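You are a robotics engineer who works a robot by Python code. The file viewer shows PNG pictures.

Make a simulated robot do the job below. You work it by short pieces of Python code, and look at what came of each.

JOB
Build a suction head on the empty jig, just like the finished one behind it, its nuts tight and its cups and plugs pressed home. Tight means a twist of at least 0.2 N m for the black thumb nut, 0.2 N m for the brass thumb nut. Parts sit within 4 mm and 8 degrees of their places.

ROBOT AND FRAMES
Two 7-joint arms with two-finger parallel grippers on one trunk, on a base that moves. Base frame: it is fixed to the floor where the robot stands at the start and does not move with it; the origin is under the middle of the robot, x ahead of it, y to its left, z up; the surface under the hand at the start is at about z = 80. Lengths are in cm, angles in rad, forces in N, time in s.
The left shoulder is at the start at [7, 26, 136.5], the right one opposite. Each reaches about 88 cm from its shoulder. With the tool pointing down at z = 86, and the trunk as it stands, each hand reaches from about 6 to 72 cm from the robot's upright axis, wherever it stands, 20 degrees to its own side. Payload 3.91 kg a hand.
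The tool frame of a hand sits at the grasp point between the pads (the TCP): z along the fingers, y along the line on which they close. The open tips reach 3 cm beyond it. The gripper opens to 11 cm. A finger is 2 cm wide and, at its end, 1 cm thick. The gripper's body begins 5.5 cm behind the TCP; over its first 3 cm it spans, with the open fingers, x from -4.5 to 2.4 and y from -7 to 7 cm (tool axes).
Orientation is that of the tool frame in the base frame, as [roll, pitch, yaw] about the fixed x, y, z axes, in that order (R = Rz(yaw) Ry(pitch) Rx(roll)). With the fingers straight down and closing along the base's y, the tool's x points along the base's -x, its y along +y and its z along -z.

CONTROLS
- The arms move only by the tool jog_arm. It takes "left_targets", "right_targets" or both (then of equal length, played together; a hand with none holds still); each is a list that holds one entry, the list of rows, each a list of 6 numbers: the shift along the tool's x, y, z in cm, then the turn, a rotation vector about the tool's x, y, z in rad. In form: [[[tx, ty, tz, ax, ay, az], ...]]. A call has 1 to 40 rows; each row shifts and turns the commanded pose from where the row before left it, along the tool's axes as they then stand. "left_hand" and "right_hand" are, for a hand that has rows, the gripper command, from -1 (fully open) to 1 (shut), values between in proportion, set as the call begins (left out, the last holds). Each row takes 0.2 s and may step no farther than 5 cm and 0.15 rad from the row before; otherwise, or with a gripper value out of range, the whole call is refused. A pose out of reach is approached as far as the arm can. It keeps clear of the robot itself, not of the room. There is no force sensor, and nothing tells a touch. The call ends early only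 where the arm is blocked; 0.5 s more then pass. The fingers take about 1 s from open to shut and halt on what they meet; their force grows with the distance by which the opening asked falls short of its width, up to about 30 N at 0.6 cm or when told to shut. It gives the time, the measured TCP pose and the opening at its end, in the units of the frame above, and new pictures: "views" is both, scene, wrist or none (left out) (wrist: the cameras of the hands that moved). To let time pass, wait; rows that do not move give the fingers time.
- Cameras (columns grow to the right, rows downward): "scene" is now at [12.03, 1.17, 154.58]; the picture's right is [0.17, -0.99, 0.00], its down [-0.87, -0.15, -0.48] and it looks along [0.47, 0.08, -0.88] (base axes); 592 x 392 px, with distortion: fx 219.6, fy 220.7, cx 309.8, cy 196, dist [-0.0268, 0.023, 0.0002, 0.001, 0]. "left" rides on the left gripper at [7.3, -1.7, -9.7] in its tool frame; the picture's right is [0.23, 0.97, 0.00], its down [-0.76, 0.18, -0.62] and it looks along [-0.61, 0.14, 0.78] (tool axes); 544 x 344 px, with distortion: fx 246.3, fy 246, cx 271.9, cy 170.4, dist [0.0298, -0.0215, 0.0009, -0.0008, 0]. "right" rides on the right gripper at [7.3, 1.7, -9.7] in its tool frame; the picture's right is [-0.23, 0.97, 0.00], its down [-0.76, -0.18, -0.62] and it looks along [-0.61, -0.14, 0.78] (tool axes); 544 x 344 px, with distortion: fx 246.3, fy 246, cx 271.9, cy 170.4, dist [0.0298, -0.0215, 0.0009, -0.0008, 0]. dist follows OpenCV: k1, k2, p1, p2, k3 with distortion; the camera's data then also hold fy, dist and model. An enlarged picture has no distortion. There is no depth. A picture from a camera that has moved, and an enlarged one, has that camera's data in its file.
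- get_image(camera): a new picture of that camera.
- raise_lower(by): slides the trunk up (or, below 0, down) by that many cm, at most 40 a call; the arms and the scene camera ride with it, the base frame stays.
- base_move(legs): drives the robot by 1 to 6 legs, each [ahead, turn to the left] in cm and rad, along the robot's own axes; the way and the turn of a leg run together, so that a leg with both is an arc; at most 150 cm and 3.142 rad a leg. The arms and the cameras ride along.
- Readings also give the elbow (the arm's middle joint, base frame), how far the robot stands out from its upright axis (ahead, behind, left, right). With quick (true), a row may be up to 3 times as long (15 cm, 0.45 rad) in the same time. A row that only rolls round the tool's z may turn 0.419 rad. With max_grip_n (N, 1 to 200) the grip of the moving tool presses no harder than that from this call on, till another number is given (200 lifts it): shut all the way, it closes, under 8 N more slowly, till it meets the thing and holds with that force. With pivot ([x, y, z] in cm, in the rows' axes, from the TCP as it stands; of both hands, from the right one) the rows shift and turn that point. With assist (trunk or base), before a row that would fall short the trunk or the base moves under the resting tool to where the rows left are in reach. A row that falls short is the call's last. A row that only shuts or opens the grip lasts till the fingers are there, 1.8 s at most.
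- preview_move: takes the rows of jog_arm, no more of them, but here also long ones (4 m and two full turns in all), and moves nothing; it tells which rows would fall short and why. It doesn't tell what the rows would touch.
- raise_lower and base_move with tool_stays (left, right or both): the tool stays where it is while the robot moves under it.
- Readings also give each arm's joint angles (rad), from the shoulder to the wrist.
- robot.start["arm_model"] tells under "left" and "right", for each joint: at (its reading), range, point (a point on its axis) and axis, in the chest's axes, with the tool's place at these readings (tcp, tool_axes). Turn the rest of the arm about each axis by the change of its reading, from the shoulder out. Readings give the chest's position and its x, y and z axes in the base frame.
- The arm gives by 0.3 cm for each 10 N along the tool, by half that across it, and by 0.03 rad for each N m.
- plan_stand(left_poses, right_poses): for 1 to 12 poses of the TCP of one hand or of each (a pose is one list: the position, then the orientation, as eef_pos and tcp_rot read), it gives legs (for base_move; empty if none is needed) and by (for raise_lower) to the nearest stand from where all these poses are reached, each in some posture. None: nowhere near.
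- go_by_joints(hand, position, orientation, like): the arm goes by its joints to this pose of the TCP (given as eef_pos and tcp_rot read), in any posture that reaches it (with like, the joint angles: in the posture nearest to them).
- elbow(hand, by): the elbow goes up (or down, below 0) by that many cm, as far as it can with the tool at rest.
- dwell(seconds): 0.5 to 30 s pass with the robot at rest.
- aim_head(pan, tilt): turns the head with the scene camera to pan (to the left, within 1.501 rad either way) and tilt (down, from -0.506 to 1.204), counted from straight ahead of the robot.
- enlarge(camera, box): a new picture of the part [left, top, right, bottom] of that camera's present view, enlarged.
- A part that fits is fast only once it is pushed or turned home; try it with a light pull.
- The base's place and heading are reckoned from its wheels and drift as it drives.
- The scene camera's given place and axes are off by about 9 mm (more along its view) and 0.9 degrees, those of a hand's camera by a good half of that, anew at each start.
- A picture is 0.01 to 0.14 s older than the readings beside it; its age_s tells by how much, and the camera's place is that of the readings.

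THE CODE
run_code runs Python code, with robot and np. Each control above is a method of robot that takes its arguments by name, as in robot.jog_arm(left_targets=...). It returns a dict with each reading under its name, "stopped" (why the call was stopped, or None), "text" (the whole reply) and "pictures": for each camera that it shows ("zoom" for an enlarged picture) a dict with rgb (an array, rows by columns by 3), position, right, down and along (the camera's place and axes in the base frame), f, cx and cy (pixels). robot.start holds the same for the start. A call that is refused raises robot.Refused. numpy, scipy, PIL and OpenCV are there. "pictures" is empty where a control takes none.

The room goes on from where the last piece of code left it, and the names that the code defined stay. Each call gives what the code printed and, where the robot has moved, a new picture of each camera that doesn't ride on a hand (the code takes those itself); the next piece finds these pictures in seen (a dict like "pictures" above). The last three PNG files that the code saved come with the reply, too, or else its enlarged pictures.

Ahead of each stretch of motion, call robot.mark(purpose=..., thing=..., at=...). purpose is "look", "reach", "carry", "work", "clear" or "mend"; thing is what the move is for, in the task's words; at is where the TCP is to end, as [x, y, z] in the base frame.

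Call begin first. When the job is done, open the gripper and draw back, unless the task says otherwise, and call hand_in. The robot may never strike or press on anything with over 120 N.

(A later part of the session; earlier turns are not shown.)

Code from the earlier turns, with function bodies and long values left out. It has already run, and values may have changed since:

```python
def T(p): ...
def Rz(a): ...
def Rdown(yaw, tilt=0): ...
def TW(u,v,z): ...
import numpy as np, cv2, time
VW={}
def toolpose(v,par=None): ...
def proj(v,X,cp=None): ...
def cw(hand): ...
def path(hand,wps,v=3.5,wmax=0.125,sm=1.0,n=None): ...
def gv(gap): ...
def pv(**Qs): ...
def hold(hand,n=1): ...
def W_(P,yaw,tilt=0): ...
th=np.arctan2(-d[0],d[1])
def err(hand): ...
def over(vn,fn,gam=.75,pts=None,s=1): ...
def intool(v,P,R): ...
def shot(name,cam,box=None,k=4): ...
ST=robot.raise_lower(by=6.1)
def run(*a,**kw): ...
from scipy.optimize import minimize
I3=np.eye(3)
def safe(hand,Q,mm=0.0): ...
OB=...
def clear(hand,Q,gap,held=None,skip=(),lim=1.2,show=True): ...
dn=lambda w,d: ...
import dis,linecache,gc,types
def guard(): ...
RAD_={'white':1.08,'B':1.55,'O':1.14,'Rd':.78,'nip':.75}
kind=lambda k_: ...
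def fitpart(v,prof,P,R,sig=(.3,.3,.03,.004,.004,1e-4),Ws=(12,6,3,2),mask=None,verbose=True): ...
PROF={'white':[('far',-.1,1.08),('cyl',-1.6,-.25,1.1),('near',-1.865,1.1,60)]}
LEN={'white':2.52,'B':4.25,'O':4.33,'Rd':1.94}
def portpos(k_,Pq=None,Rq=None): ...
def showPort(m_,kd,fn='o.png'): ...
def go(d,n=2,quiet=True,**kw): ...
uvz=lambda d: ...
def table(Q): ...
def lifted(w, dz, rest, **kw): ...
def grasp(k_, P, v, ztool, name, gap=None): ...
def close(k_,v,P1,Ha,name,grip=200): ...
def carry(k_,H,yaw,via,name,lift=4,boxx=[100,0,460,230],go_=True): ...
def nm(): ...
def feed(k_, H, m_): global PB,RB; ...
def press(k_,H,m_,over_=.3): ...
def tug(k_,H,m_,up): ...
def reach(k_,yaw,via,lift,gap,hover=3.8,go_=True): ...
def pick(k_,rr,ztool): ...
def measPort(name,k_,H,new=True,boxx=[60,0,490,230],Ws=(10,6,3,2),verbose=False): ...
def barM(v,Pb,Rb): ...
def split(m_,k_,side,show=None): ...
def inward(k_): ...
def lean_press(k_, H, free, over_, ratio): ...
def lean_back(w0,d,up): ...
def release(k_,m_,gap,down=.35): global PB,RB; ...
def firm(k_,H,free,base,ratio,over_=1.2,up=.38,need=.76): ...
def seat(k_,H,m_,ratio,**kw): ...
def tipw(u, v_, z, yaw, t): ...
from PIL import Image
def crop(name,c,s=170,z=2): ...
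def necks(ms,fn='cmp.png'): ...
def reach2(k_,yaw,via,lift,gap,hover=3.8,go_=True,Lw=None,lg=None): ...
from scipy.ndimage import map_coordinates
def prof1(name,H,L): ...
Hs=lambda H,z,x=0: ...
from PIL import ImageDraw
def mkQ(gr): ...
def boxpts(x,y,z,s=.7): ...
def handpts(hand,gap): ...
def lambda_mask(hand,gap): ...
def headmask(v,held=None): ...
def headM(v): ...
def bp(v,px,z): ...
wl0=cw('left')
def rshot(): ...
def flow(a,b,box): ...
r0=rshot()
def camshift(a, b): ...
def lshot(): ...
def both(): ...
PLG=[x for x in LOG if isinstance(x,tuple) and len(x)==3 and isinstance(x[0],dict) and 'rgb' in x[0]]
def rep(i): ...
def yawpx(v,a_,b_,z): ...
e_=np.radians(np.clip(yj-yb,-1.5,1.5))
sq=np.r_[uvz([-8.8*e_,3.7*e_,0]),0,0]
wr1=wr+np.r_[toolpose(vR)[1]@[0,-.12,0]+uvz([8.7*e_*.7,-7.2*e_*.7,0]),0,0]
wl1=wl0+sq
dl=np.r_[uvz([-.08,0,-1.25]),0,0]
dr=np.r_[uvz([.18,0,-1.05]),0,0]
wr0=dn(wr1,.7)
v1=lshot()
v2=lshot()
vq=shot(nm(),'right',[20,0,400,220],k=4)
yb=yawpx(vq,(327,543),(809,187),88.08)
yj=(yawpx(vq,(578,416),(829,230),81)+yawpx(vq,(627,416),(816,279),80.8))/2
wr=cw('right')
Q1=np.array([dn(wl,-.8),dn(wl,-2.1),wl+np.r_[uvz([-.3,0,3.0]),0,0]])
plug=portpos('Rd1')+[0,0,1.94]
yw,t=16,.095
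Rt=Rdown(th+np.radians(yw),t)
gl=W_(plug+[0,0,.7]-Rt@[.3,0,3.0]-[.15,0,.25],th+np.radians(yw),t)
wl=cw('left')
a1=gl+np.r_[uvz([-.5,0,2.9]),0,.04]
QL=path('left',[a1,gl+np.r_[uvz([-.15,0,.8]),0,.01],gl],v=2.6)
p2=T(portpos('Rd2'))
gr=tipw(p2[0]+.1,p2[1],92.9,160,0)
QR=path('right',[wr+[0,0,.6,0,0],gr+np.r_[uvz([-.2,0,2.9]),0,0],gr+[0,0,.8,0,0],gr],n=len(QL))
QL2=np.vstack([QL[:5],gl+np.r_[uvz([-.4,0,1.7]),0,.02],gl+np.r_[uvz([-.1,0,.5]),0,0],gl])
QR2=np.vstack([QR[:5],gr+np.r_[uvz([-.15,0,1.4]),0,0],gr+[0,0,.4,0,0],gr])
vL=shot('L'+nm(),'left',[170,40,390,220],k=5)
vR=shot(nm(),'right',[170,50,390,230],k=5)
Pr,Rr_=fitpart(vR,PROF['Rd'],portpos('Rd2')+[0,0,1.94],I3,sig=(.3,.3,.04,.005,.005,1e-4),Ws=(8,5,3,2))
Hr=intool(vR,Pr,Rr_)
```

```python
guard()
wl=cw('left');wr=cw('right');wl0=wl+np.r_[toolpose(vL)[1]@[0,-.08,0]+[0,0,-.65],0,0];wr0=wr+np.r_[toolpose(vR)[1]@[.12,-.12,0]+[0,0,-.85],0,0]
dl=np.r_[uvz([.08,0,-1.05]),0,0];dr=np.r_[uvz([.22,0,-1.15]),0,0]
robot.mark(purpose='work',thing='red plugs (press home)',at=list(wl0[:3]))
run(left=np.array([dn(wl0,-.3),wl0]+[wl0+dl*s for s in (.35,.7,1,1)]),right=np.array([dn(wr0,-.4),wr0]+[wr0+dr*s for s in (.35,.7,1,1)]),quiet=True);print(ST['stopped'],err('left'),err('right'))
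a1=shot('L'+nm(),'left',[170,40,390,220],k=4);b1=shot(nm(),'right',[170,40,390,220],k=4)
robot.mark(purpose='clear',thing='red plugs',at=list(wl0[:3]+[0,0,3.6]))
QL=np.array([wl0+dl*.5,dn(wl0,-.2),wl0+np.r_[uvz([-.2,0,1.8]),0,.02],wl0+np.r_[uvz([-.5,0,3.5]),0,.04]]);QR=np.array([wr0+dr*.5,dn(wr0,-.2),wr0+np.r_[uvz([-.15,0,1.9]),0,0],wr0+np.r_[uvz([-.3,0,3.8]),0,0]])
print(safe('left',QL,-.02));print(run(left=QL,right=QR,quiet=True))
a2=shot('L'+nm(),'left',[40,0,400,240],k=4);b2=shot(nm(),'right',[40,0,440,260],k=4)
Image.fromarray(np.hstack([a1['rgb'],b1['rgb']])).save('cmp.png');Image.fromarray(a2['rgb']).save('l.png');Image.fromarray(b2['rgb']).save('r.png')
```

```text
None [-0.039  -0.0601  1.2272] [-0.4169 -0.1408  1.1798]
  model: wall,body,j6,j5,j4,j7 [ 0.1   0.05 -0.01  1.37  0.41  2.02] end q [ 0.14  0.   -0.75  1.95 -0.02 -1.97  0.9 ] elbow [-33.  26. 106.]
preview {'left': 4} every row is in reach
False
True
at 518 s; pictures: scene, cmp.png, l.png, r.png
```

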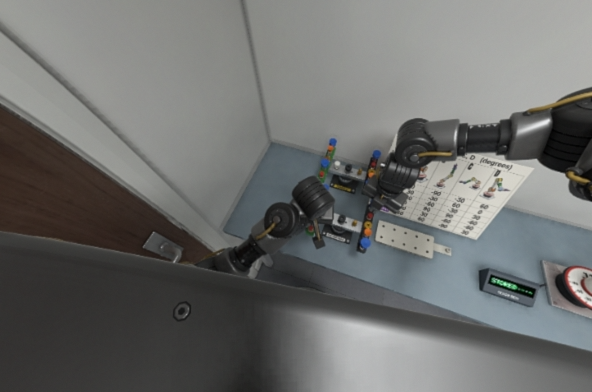

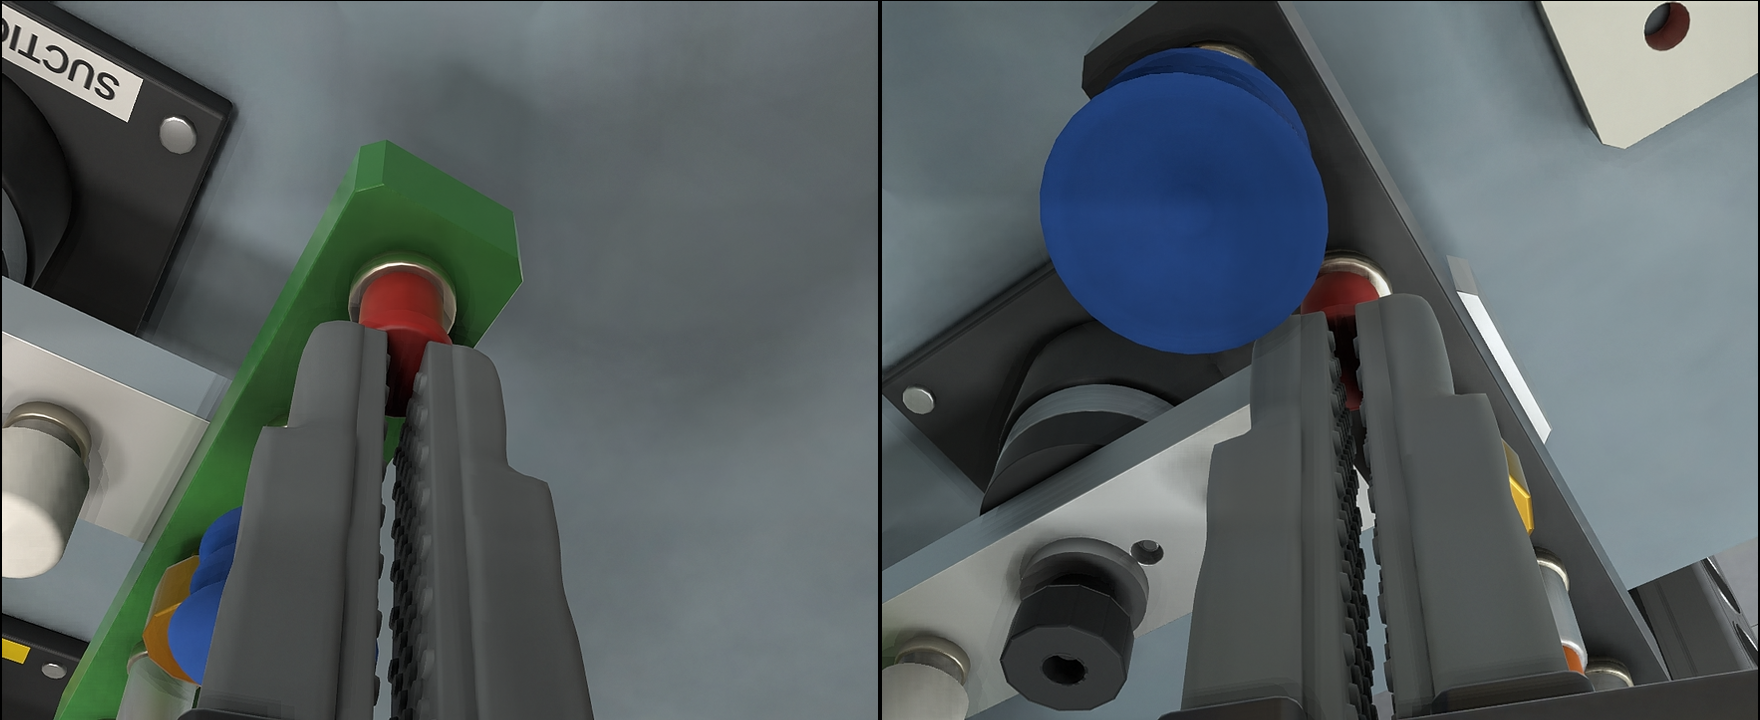

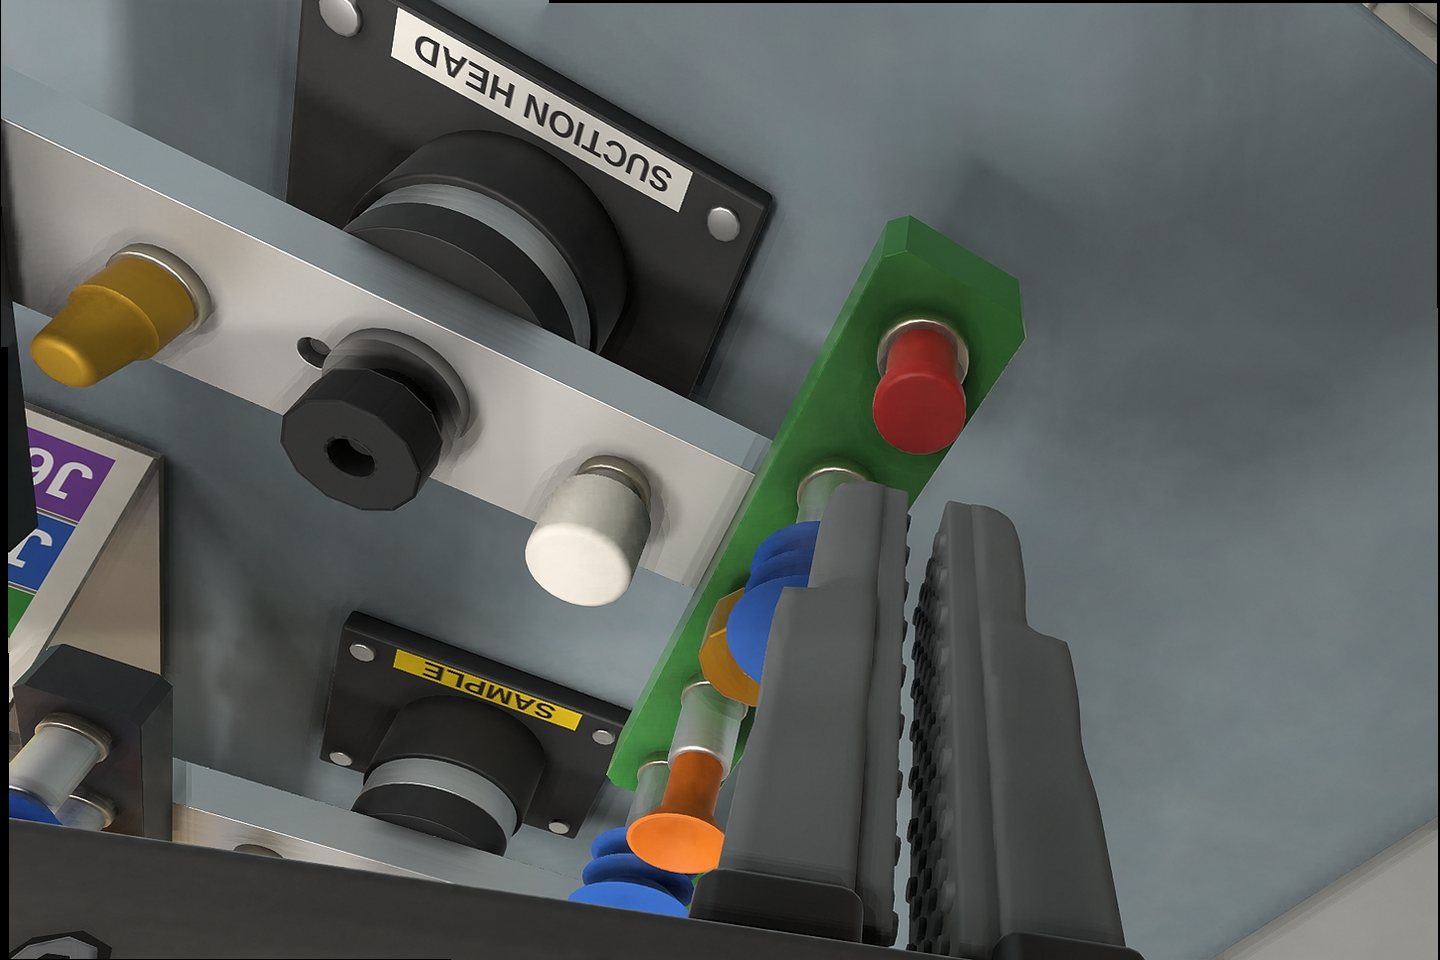

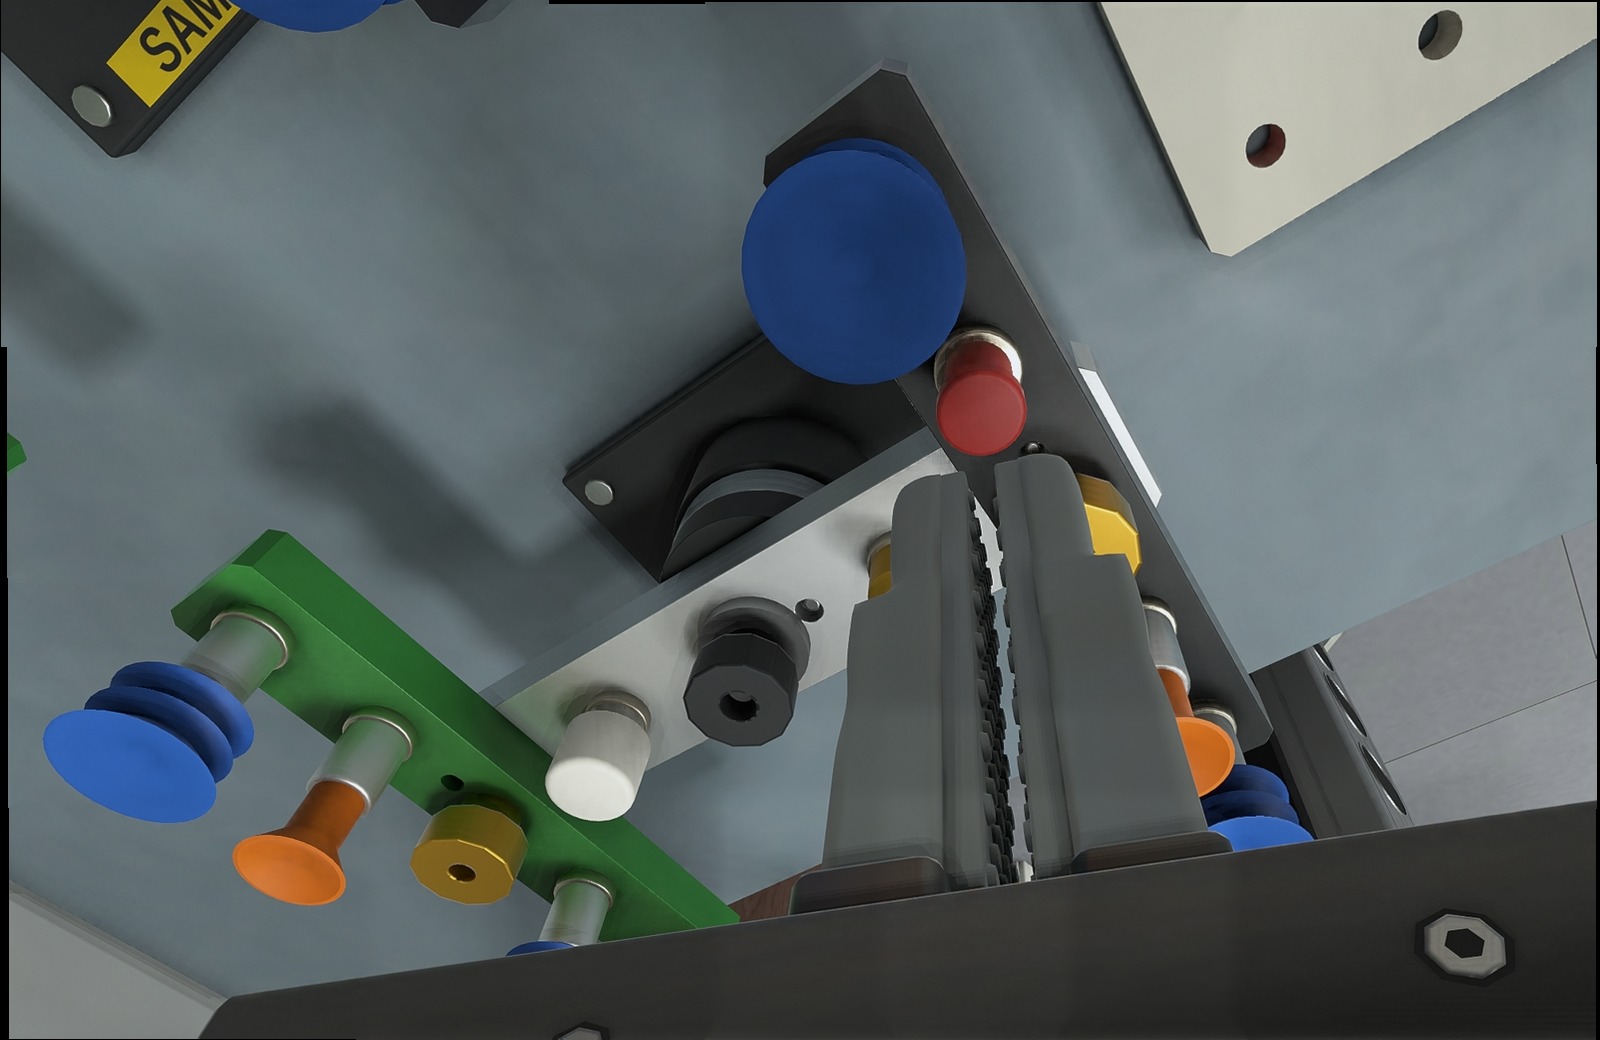

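```python
guard()
print(yawpx(a2,(8,121),(752,474),88.08),yawpx(a2,(340,15),(723,224),81),yawpx(a2,(392,56),(680,211),80.8))
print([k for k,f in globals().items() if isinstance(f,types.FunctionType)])
for k in VW:
    v=VW[k]
    if 'cmd' in v and v.get('cam') in('left','right'):
        p=T(toolpose(v)[0])
        if (abs(p[0])<1.5 and (abs(p[1])<1.5 or abs(abs(p[1])-8.8)<1.5) and p[2]<99): print(k,v['cam'],p.round(1),round(float(v['gap']),2),round(np.degrees(v['cmd'][3]-th)),end=' | ')
```

```text
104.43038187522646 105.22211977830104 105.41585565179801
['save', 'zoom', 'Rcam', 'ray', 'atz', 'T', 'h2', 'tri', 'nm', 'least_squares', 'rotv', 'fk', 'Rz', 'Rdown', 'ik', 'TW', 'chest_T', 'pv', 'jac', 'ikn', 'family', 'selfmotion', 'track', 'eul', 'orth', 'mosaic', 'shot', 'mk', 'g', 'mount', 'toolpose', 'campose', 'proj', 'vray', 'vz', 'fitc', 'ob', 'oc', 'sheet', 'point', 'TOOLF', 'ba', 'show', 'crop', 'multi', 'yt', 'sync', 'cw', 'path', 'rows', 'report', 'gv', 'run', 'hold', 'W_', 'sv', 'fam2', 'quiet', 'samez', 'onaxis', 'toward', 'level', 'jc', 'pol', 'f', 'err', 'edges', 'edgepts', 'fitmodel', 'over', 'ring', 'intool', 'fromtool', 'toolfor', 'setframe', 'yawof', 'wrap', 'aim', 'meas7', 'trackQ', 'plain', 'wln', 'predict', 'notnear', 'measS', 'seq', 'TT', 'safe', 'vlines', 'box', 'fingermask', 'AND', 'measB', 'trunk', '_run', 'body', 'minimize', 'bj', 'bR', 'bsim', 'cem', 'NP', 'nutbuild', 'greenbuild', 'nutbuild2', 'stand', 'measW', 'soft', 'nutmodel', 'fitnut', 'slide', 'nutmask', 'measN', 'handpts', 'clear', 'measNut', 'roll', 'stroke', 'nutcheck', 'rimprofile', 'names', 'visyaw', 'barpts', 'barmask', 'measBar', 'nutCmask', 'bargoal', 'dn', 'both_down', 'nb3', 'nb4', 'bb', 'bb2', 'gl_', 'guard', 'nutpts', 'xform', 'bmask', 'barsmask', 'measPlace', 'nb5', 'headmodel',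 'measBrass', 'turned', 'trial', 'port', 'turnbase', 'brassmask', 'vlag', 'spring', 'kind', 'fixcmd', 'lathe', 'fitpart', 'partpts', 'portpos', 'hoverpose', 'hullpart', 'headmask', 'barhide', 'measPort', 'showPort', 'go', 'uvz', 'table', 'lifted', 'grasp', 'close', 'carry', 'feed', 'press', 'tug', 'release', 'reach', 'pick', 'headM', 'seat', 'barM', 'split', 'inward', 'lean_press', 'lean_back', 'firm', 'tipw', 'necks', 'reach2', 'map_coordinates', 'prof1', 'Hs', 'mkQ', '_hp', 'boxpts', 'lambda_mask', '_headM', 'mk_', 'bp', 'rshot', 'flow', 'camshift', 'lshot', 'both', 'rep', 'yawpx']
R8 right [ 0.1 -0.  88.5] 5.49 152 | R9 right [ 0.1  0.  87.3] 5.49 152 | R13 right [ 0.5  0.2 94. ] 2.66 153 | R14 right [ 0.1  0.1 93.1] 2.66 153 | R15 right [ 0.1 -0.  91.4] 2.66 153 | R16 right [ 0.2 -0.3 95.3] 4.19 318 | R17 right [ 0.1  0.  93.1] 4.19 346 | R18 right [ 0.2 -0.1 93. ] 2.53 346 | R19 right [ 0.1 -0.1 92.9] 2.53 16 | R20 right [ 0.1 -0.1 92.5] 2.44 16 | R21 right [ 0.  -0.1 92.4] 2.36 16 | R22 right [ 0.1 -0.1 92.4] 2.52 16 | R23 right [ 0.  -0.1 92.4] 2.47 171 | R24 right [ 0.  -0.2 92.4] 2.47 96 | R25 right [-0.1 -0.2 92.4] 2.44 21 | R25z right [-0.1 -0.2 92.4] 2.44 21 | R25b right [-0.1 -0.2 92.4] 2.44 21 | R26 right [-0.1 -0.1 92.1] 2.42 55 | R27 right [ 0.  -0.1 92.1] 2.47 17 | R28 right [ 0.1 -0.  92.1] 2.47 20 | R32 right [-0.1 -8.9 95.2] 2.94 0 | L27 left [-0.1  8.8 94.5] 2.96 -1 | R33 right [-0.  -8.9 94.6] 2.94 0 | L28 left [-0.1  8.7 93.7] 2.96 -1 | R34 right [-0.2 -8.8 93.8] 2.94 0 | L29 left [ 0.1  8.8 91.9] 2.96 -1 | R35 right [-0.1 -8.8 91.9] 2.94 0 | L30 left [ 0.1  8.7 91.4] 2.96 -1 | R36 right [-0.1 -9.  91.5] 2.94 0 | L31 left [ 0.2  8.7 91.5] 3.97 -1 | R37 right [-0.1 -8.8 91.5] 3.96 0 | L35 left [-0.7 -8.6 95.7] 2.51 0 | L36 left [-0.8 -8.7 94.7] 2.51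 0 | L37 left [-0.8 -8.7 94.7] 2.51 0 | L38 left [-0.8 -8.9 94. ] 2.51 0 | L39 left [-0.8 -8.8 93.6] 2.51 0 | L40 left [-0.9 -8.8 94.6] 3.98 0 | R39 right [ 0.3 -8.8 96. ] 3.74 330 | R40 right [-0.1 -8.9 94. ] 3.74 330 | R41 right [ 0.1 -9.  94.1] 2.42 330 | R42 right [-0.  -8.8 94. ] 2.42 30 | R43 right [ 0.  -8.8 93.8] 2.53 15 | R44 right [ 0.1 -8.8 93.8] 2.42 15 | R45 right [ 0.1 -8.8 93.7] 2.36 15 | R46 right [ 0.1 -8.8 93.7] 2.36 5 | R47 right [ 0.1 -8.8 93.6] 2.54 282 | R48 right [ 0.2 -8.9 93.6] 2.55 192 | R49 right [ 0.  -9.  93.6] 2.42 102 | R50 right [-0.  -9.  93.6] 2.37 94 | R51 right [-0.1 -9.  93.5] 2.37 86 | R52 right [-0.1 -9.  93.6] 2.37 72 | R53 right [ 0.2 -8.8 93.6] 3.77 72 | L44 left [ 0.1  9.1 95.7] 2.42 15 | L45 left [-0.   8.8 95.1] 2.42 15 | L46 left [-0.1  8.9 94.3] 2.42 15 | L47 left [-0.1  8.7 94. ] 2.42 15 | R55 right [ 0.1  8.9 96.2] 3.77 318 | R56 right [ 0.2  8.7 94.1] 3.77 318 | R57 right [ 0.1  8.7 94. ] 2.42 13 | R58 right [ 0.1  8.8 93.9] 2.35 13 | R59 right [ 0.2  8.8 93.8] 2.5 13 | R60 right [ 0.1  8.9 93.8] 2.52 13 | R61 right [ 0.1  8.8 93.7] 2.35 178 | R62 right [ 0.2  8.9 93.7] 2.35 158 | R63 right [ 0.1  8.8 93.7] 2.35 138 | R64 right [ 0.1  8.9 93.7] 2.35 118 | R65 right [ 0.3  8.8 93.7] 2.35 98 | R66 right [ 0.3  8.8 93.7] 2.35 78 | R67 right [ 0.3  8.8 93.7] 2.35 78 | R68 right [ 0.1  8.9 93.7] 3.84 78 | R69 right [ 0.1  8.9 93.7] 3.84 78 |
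at 518 s; pictures: none, as the robot has not moved
```

```python
guard()
from scipy.ndimage import gaussian_filter
def phase(name,C,r=1.3,n=12):
    v=VW[name];im=v['rgb'].astype(float);G=[gaussian_filter(im[...,k],1.0) for k in range(3)]
    def pts(p,off):
        a=np.radians(p[3])+np.arange(n)*2*np.pi/n;cs=np.c_[np.cos(a),np.sin(a)]*(p[2]+off/np.cos(np.pi/n));s=np.linspace(.08,.92,7)[:,None,None]
        xy=(cs[None]*(1-s)+np.roll(cs,-1,0)[None]*s).reshape(-1,2)+C[:2]+p[:2];return proj(v,np.c_[xy,np.full(len(xy),C[2])])
    def sc(p):
        A,B=pts(p,-.025),pts(p,.025);d=np.sqrt(sum((map_coordinates(g_,[A[:,1],A[:,0]],order=1,mode='nearest')-map_coordinates(g_,[B[:,1],B[:,0]],order=1,mode='nearest'))**2 for g_ in G));return -np.mean(np.sqrt(d+1))
    best=[]
    for dx in np.arange(-.45,.46,.075):
        for dy in np.arange(-.45,.46,.075):
            for ph in (0,10,20): p=np.array([dx,dy,r,ph]);best.append((sc(p),p))
    best.sort(key=lambda x:x[0]);res=[]
    for _,p in best[:4]:
        for ph in (0,7.5,15,22.5):
            q=p.copy();q[3]=ph;o=minimize(sc,q,method='Nelder-Mead',options=dict(initial_simplex=q+np.vstack([np.zeros(4),np.diag([.03,.03,.03,4])]),xatol=.003,fatol=1e-3));res.append((o.fun,o.x))
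    res.sort(key=lambda x:x[0]);p=res[0][1];px=pts(p,0);c=px.mean(0);img=Image.fromarray(v['rgb']);dr_=ImageDraw.Draw(img)
    for x,y in px: dr_.ellipse((x-1,y-1,x+1,y+1),fill=(255,0,255))
    s_=np.ptp(px,axis=0).max()*.7;print(name,'phase %.1f'%(p[3]%(360/n)),'r %.2f'%p[2],'centre',p[:2].round(2),'score %.2f'%res[0][0]);return np.array(img.crop((c[0]-s_,c[1]-s_,c[0]+s_,c[1]+s_)).resize((300,300)))
rowsI=[]
for lab,C,names_ in (('black',TW(0,0,90.65),['R97','R126','R161',a2['name']]),('brassR',TW(0,-8.8,91.8),['R53','R126','R141',r0['name']]),('brassL',TW(0,8.8,91.8),['R69','R170','L19','L26'])):
    print(lab);rowsI.append(np.hstack([phase(n_,C) for n_ in names_]))
Image.fromarray(np.vstack(rowsI)).save('p.png')
```

```text
black
R97 phase 14.5 r 0.00 centre [ 14.18 -12.29] score -9.10
Traceback (most recent call last):
  File "code299", line 23, in <module>
    print(lab);rowsI.append(np.hstack([phase(n_,C) for n_ in names_]))
                                       ~~~~~^^^^^^
  File "code299", line 20, in phase
    s_=np.ptp(px,axis=0).max()*.7;print(name,'phase %.1f'%(p[3]%(360/n)),'r %.2f'%p[2],'centre',p[:2].round(2),'score %.2f'%res[0][0]);return np.array(img.crop((c[0]-s_,c[1]-s_,c[0]+s_,c[1]+s_)).resize((300,300)))
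                                                                                                                                                       ~~~~~~~~^^^^^^^^^^^^^^^^^^^^^^^^^^^^^^^^^^^
PIL.Image.DecompressionBombError: Image size (16755749136 pixels) exceeds limit of 178956970 pixels, could be decompression bomb DOS attack.
at 518 s; pictures: none, as the robot has not moved
```

```python
guard()
def phase(name,C,r=1.3,n=12):
    v=VW[name];im=v['rgb'].astype(float);G=[gaussian_filter(im[...,k],1.0) for k in range(3)]
    def pts(p,off):
        a=np.radians(p[3])+np.arange(n)*2*np.pi/n;cs=np.c_[np.cos(a),np.sin(a)]*(p[2]+off/np.cos(np.pi/n));s=np.linspace(.08,.92,7)[:,None,None]
        xy=(cs[None]*(1-s)+np.roll(cs,-1,0)[None]*s).reshape(-1,2)+C[:2]+p[:2];return proj(v,np.c_[xy,np.full(len(xy),C[2])])
    def sc(p):
        if abs(p[0])>.55 or abs(p[1])>.55 or abs(p[2]-r)>.1: return 0
        A,B=pts(p,-.025),pts(p,.025);d=np.sqrt(sum((map_coordinates(g_,[A[:,1],A[:,0]],order=1,mode='nearest')-map_coordinates(g_,[B[:,1],B[:,0]],order=1,mode='nearest'))**2 for g_ in G));return -np.mean(np.sqrt(d+1))
    best=[]
    for dx in np.arange(-.45,.46,.06):
        for dy in np.arange(-.45,.46,.06):
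            for ph in (0,15): p=np.array([dx,dy,r,ph]);best.append((sc(p),p))
    best.sort(key=lambda x:x[0]);res=[]
    for _,p in best[:3]:
        for ph in (0,7.5,15,22.5):
            q=p.copy();q[3]=ph;o=minimize(sc,q,method='Nelder-Mead',options=dict(initial_simplex=q+np.vstack([np.zeros(4),np.diag([.03,.03,.03,4])]),xatol=.003,fatol=1e-3));res.append((o.fun,o.x))
    res.sort(key=lambda x:x[0]);p=res[0][1];px=pts(p,0);c=px.mean(0);img=Image.fromarray(v['rgb']);dr_=ImageDraw.Draw(img)
    for x,y in px: dr_.point((x,y),fill=(255,0,255))
    s_=min(np.ptp(px,axis=0).max()*.7,400);print(name,'phase %.1f'%(p[3]%(360/n)),'r %.2f'%p[2],'centre',p[:2].round(2),'score %.2f'%res[0][0]);return np.array(img.crop((c[0]-s_,c[1]-s_,c[0]+s_,c[1]+s_)).resize((330,330)))
rowsI=[]
for lab,C,names_ in (('black',TW(0,0,90.65),['R28','R126','R161',a2['name']]),('brassR',TW(0,-8.8,91.8),['R53','R126','R141',r0['name']]),('brassL',TW(0,8.8,91.8),['R69','R173','L19','L26'])):
    print(lab);rowsI.append(np.hstack([phase(n_,C) for n_ in names_]))
Image.fromarray(np.vstack(rowsI)).save('p.png')
```

```text
black
R28 phase 0.2 r 1.28 centre [ 0.1  -0.02] score -5.92
R126 phase 29.0 r 1.32 centre [0.03 0.01] score -7.16
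R161 phase 0.8 r 1.28 centre [ 0.   -0.08] score -8.62
LR207 phase 29.5 r 1.31 centre [ 0.15 -0.06] score -6.29
brassR
R53 phase 11.1 r 1.30 centre [0.01 0.11] score -8.16
R126 phase 10.5 r 1.30 centre [-0.08 -0.02] score -8.37
R141 phase 9.5 r 1.29 centre [-0.13 -0.02] score -8.05
R181 phase 9.6 r 1.29 centre [-0.26 -0.04] score -7.99
brassL
R69 phase 29.8 r 1.31 centre [0.29 0.22] score -8.15
R173 phase 1.2 r 1.29 centre [0.14 0.04] score -5.97
L19 phase 29.3 r 1.29 centre [0.36 0.1 ] score -8.51
L26 phase 28.9 r 1.31 centre [0.39 0.23] score -8.68
at 518 s; pictures: p.png
```

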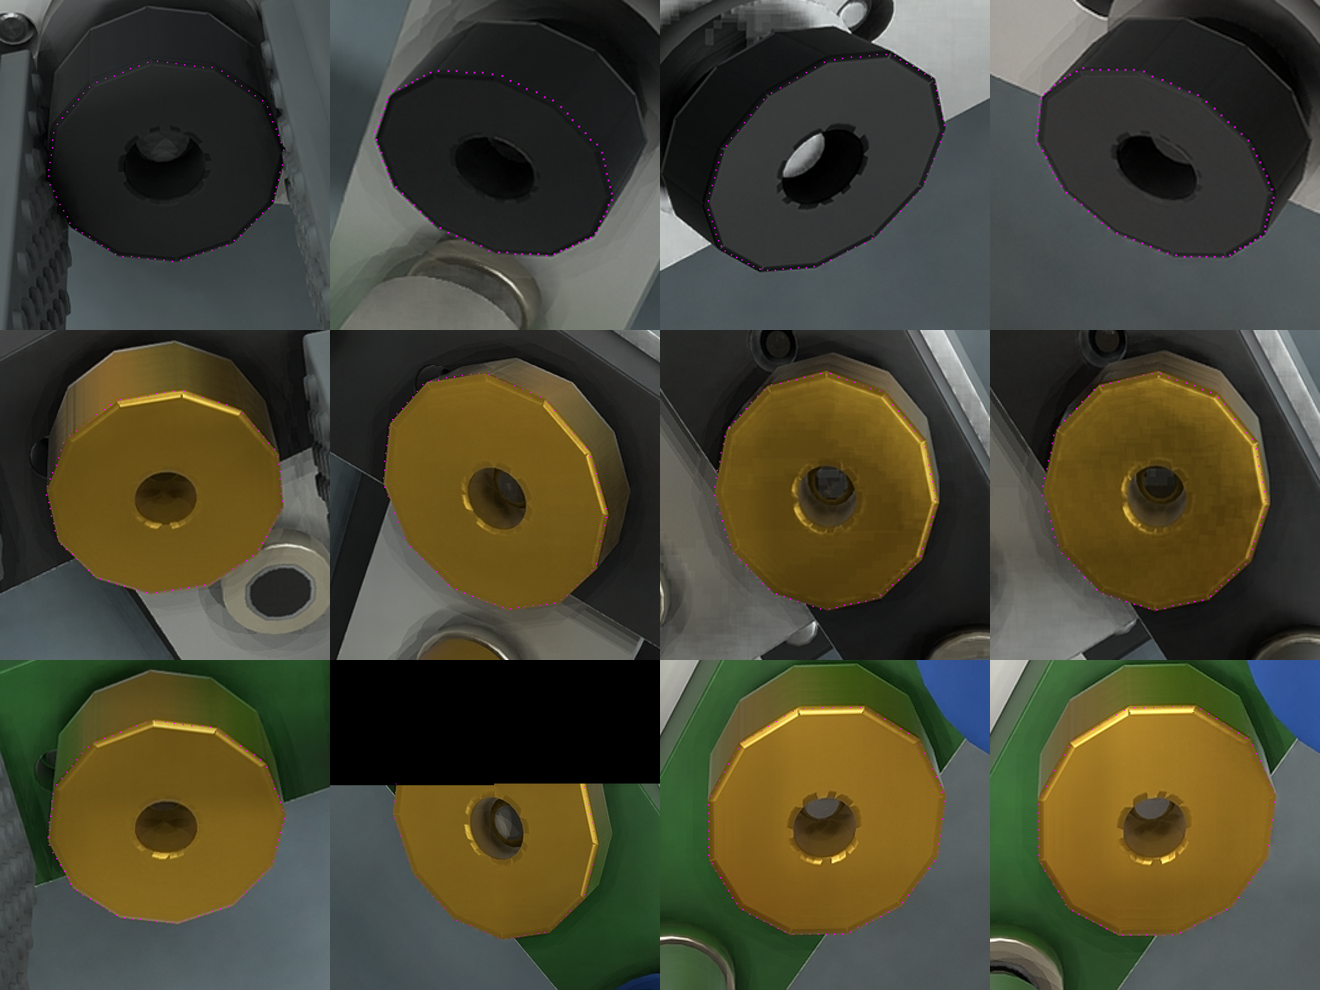

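```python
guard()
wl=cw('left');wr=cw('right')
park=W_(TW(-1,28,94.5),th+np.radians(15),.07);gr=W_(TW(1,-27,102),th+np.radians(140),0)
QL=path('left',[W_(TW(-5.5,16,98.0),th+np.radians(16),.13),park]);QR=path('right',[wr+np.r_[uvz([-.3,-3,1.5]),0,0],gr],n=len(QL))
table(QL);table(QR);cl,cr=clear('left',QL,9,lim=1.5),clear('right',QR,9,lim=1.5);okL,okR=safe('left',QL,-.03),safe('right',QR);print(cl,cr,okL,okR)
Image.fromarray(np.hstack([np.array(crop(n_,portpos(k_)+[0,0,.4],110,1.8)) for n_,k_ in (('R81','white'),('R82','white'),('R94','nip'),('R95','nip'))])).save('cmp.png')
```

```text
[[-7.5  9.4 98.4 16. ]
 [-6.6 12.2 98.2 16. ]
 [-5.6 15.5 98.  16. ]
 [-4.5 18.6 97.2 15.8]
 [-3.3 21.8 96.3 15.5]
 [-2.2 24.9 95.4 15.3]
 [-1.2 27.5 94.6 15. ]
 [-1.  28.  94.5 15. ]]
[[  3.4  -9.1  99.  160. ]
 [  3.2 -11.4 100.1 159.6]
 [  2.8 -14.5 100.7 156.3]
 [  2.3 -17.7 101.  152.2]
 [  1.9 -20.9 101.3 148. ]
 [  1.4 -24.1 101.7 143.8]
 [  1.1 -26.6 102.  140.5]
 [  1.  -27.  102.  140. ]]
  near: [('pB1', 0.58, 'row 2', 'hand')]
  near: []
  model: wall,body,j6,j5,j4,j7 [ 0.05  0.07 -0.01  1.35  0.39  2.02] end q [ 0.15  0.01 -0.15  1.78  0.03 -1.85  0.23] elbow [-32.  28. 106.]
preview {'left': 8} every row is in reach
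  model: wall,body,j6,j5,j4,j7 [1.   0.71 1.69 0.3  0.32 2.51] end q [ 1.53  0.84 -2.1   2.04 -1.07 -0.27  0.41] elbow [ -3. -47. 140.]
preview {'right': 8} every row is in reach
0.58 1.5 False True
at 518 s; pictures: scene, cmp.png
```

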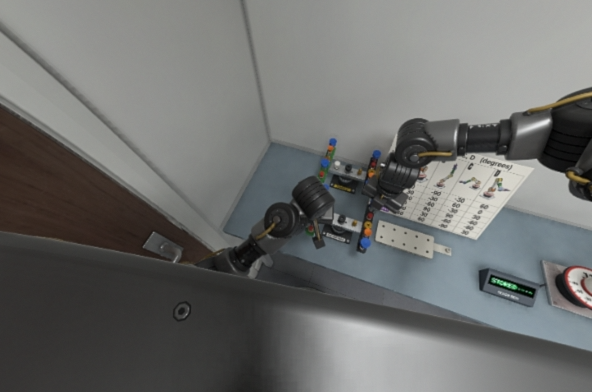

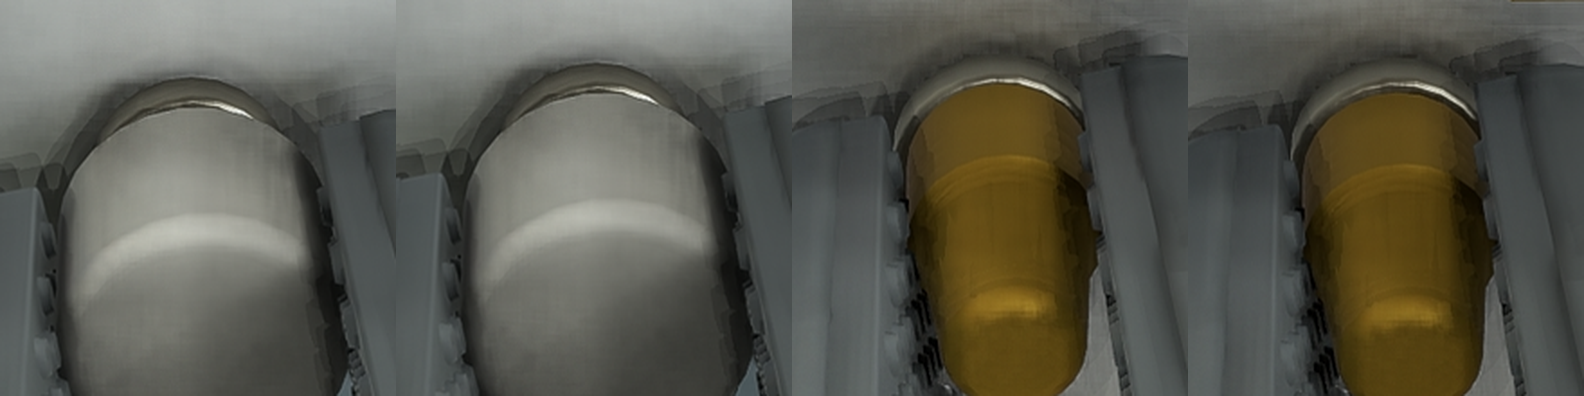

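```python
guard()
QL[1,2]+=.15;QL[2,2]+=.25
cl,cr=clear('left',QL,11,lim=1.5),clear('right',QR,11,lim=1.5);print(cl,cr,pv(left=QL,right=QR))
if min(cl,cr)>.45:
    robot.mark(purpose='clear',thing='suction head',at=list(gr[:3]))
    print(run(left=QL,right=QR,lg=-1,rg=-1))
    vs=shot('S20','scene',[295,125,395,265],k=6);Image.fromarray(vs['rgb']).resize((1000,1400),Image.LANCZOS).save('s.png')
    r=robot.get_image(camera='scene');Image.fromarray(r['pictures']['scene']['rgb']).resize((1184,784),Image.LANCZOS).save('s2.png')
```

```text
near: [('pB1', 0.5, 'row 3', 'hand')]
  near: []
preview {'left': 8, 'right': 8} every row is in reach
0.5 1.5 True
left P [37.41 39.07 94.79] T [-0.84 28.04 94.79] err [0.15 0.08 0.29] [-0.001  0.001  0.002] gap 11.0 q [0.155, 0.007, -0.152, 1.778, 0.044, -1.864, 0.223] elbowT [-32.  28. 106.]
right P [ 53.57 -13.47 101.96] T [  0.79 -26.91 101.96] err [-0.23  0.03 -0.04] [ 0.004 -0.001  0.005] gap 10.95 q [1.515, 0.85, -2.08, 2.051, -1.084, -0.278, 0.408] elbowT [ -3. -47. 140.]
t 520.6 chest [3.13, 0.36, 142.68] stopped: None
True
at 521 s; pictures: scene, s.png, s2.png
```

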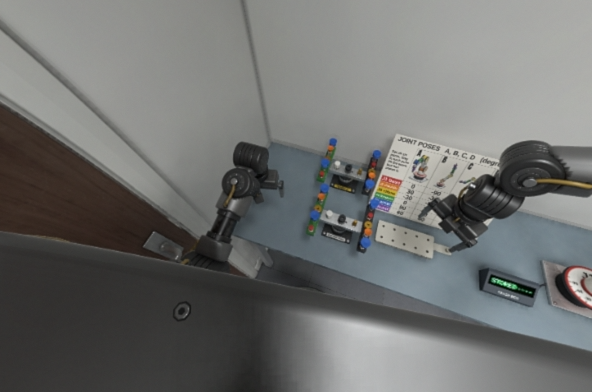

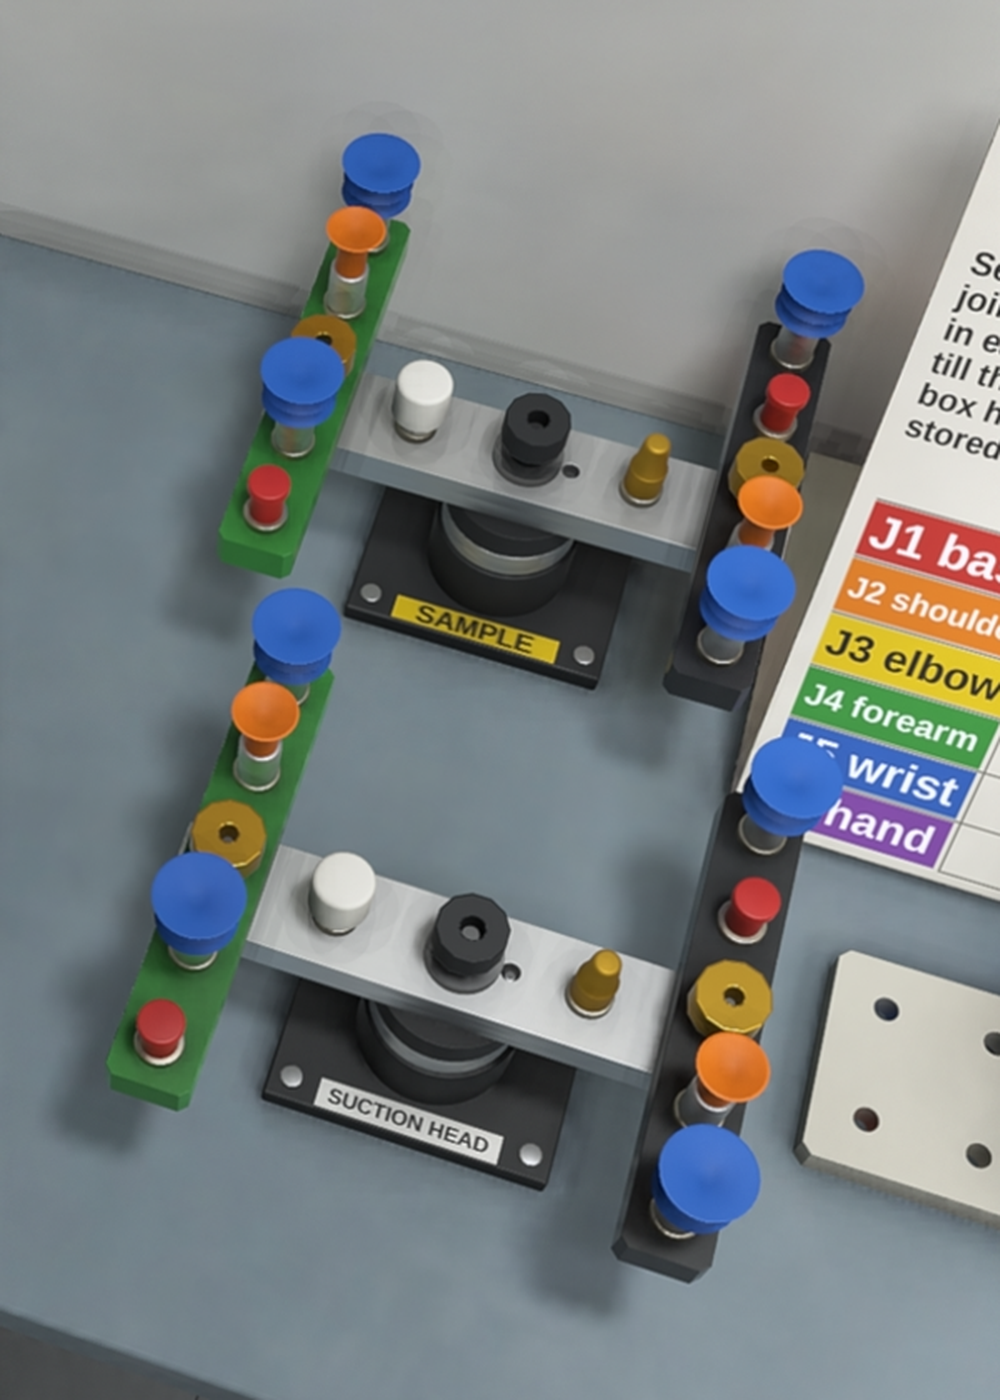

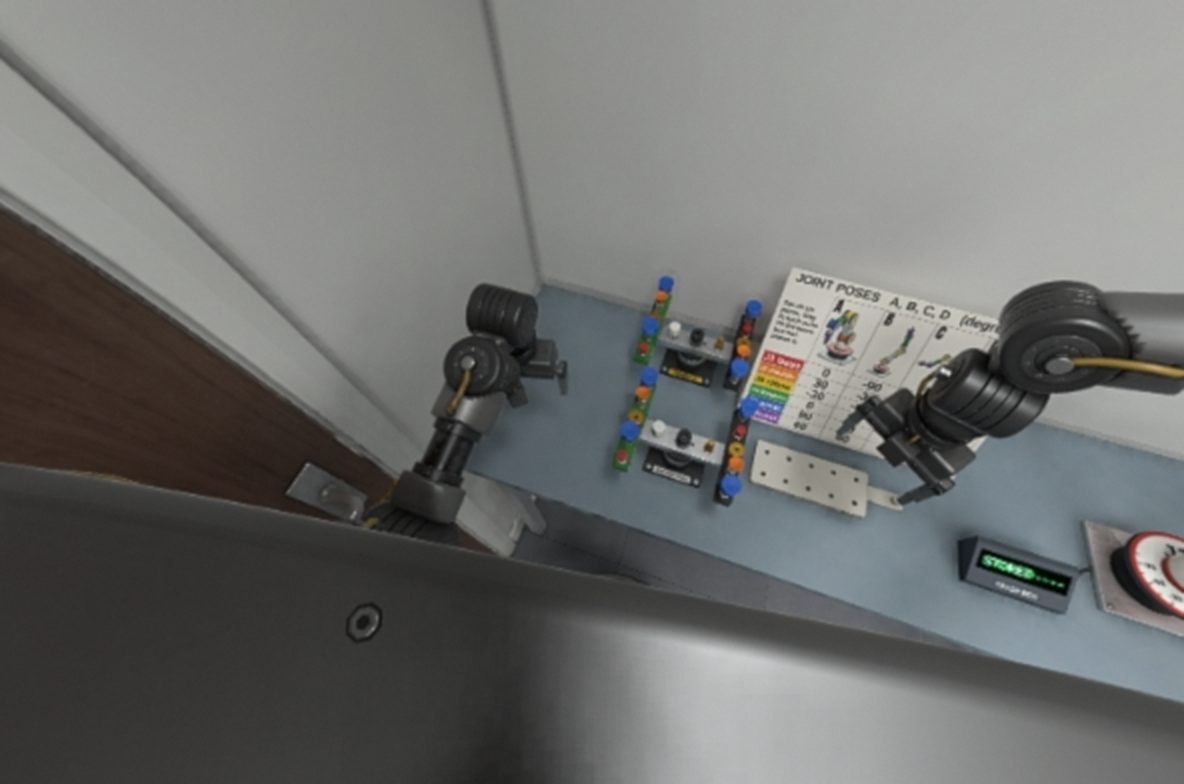

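Request:
hand_in()

```text
Handed in.
```

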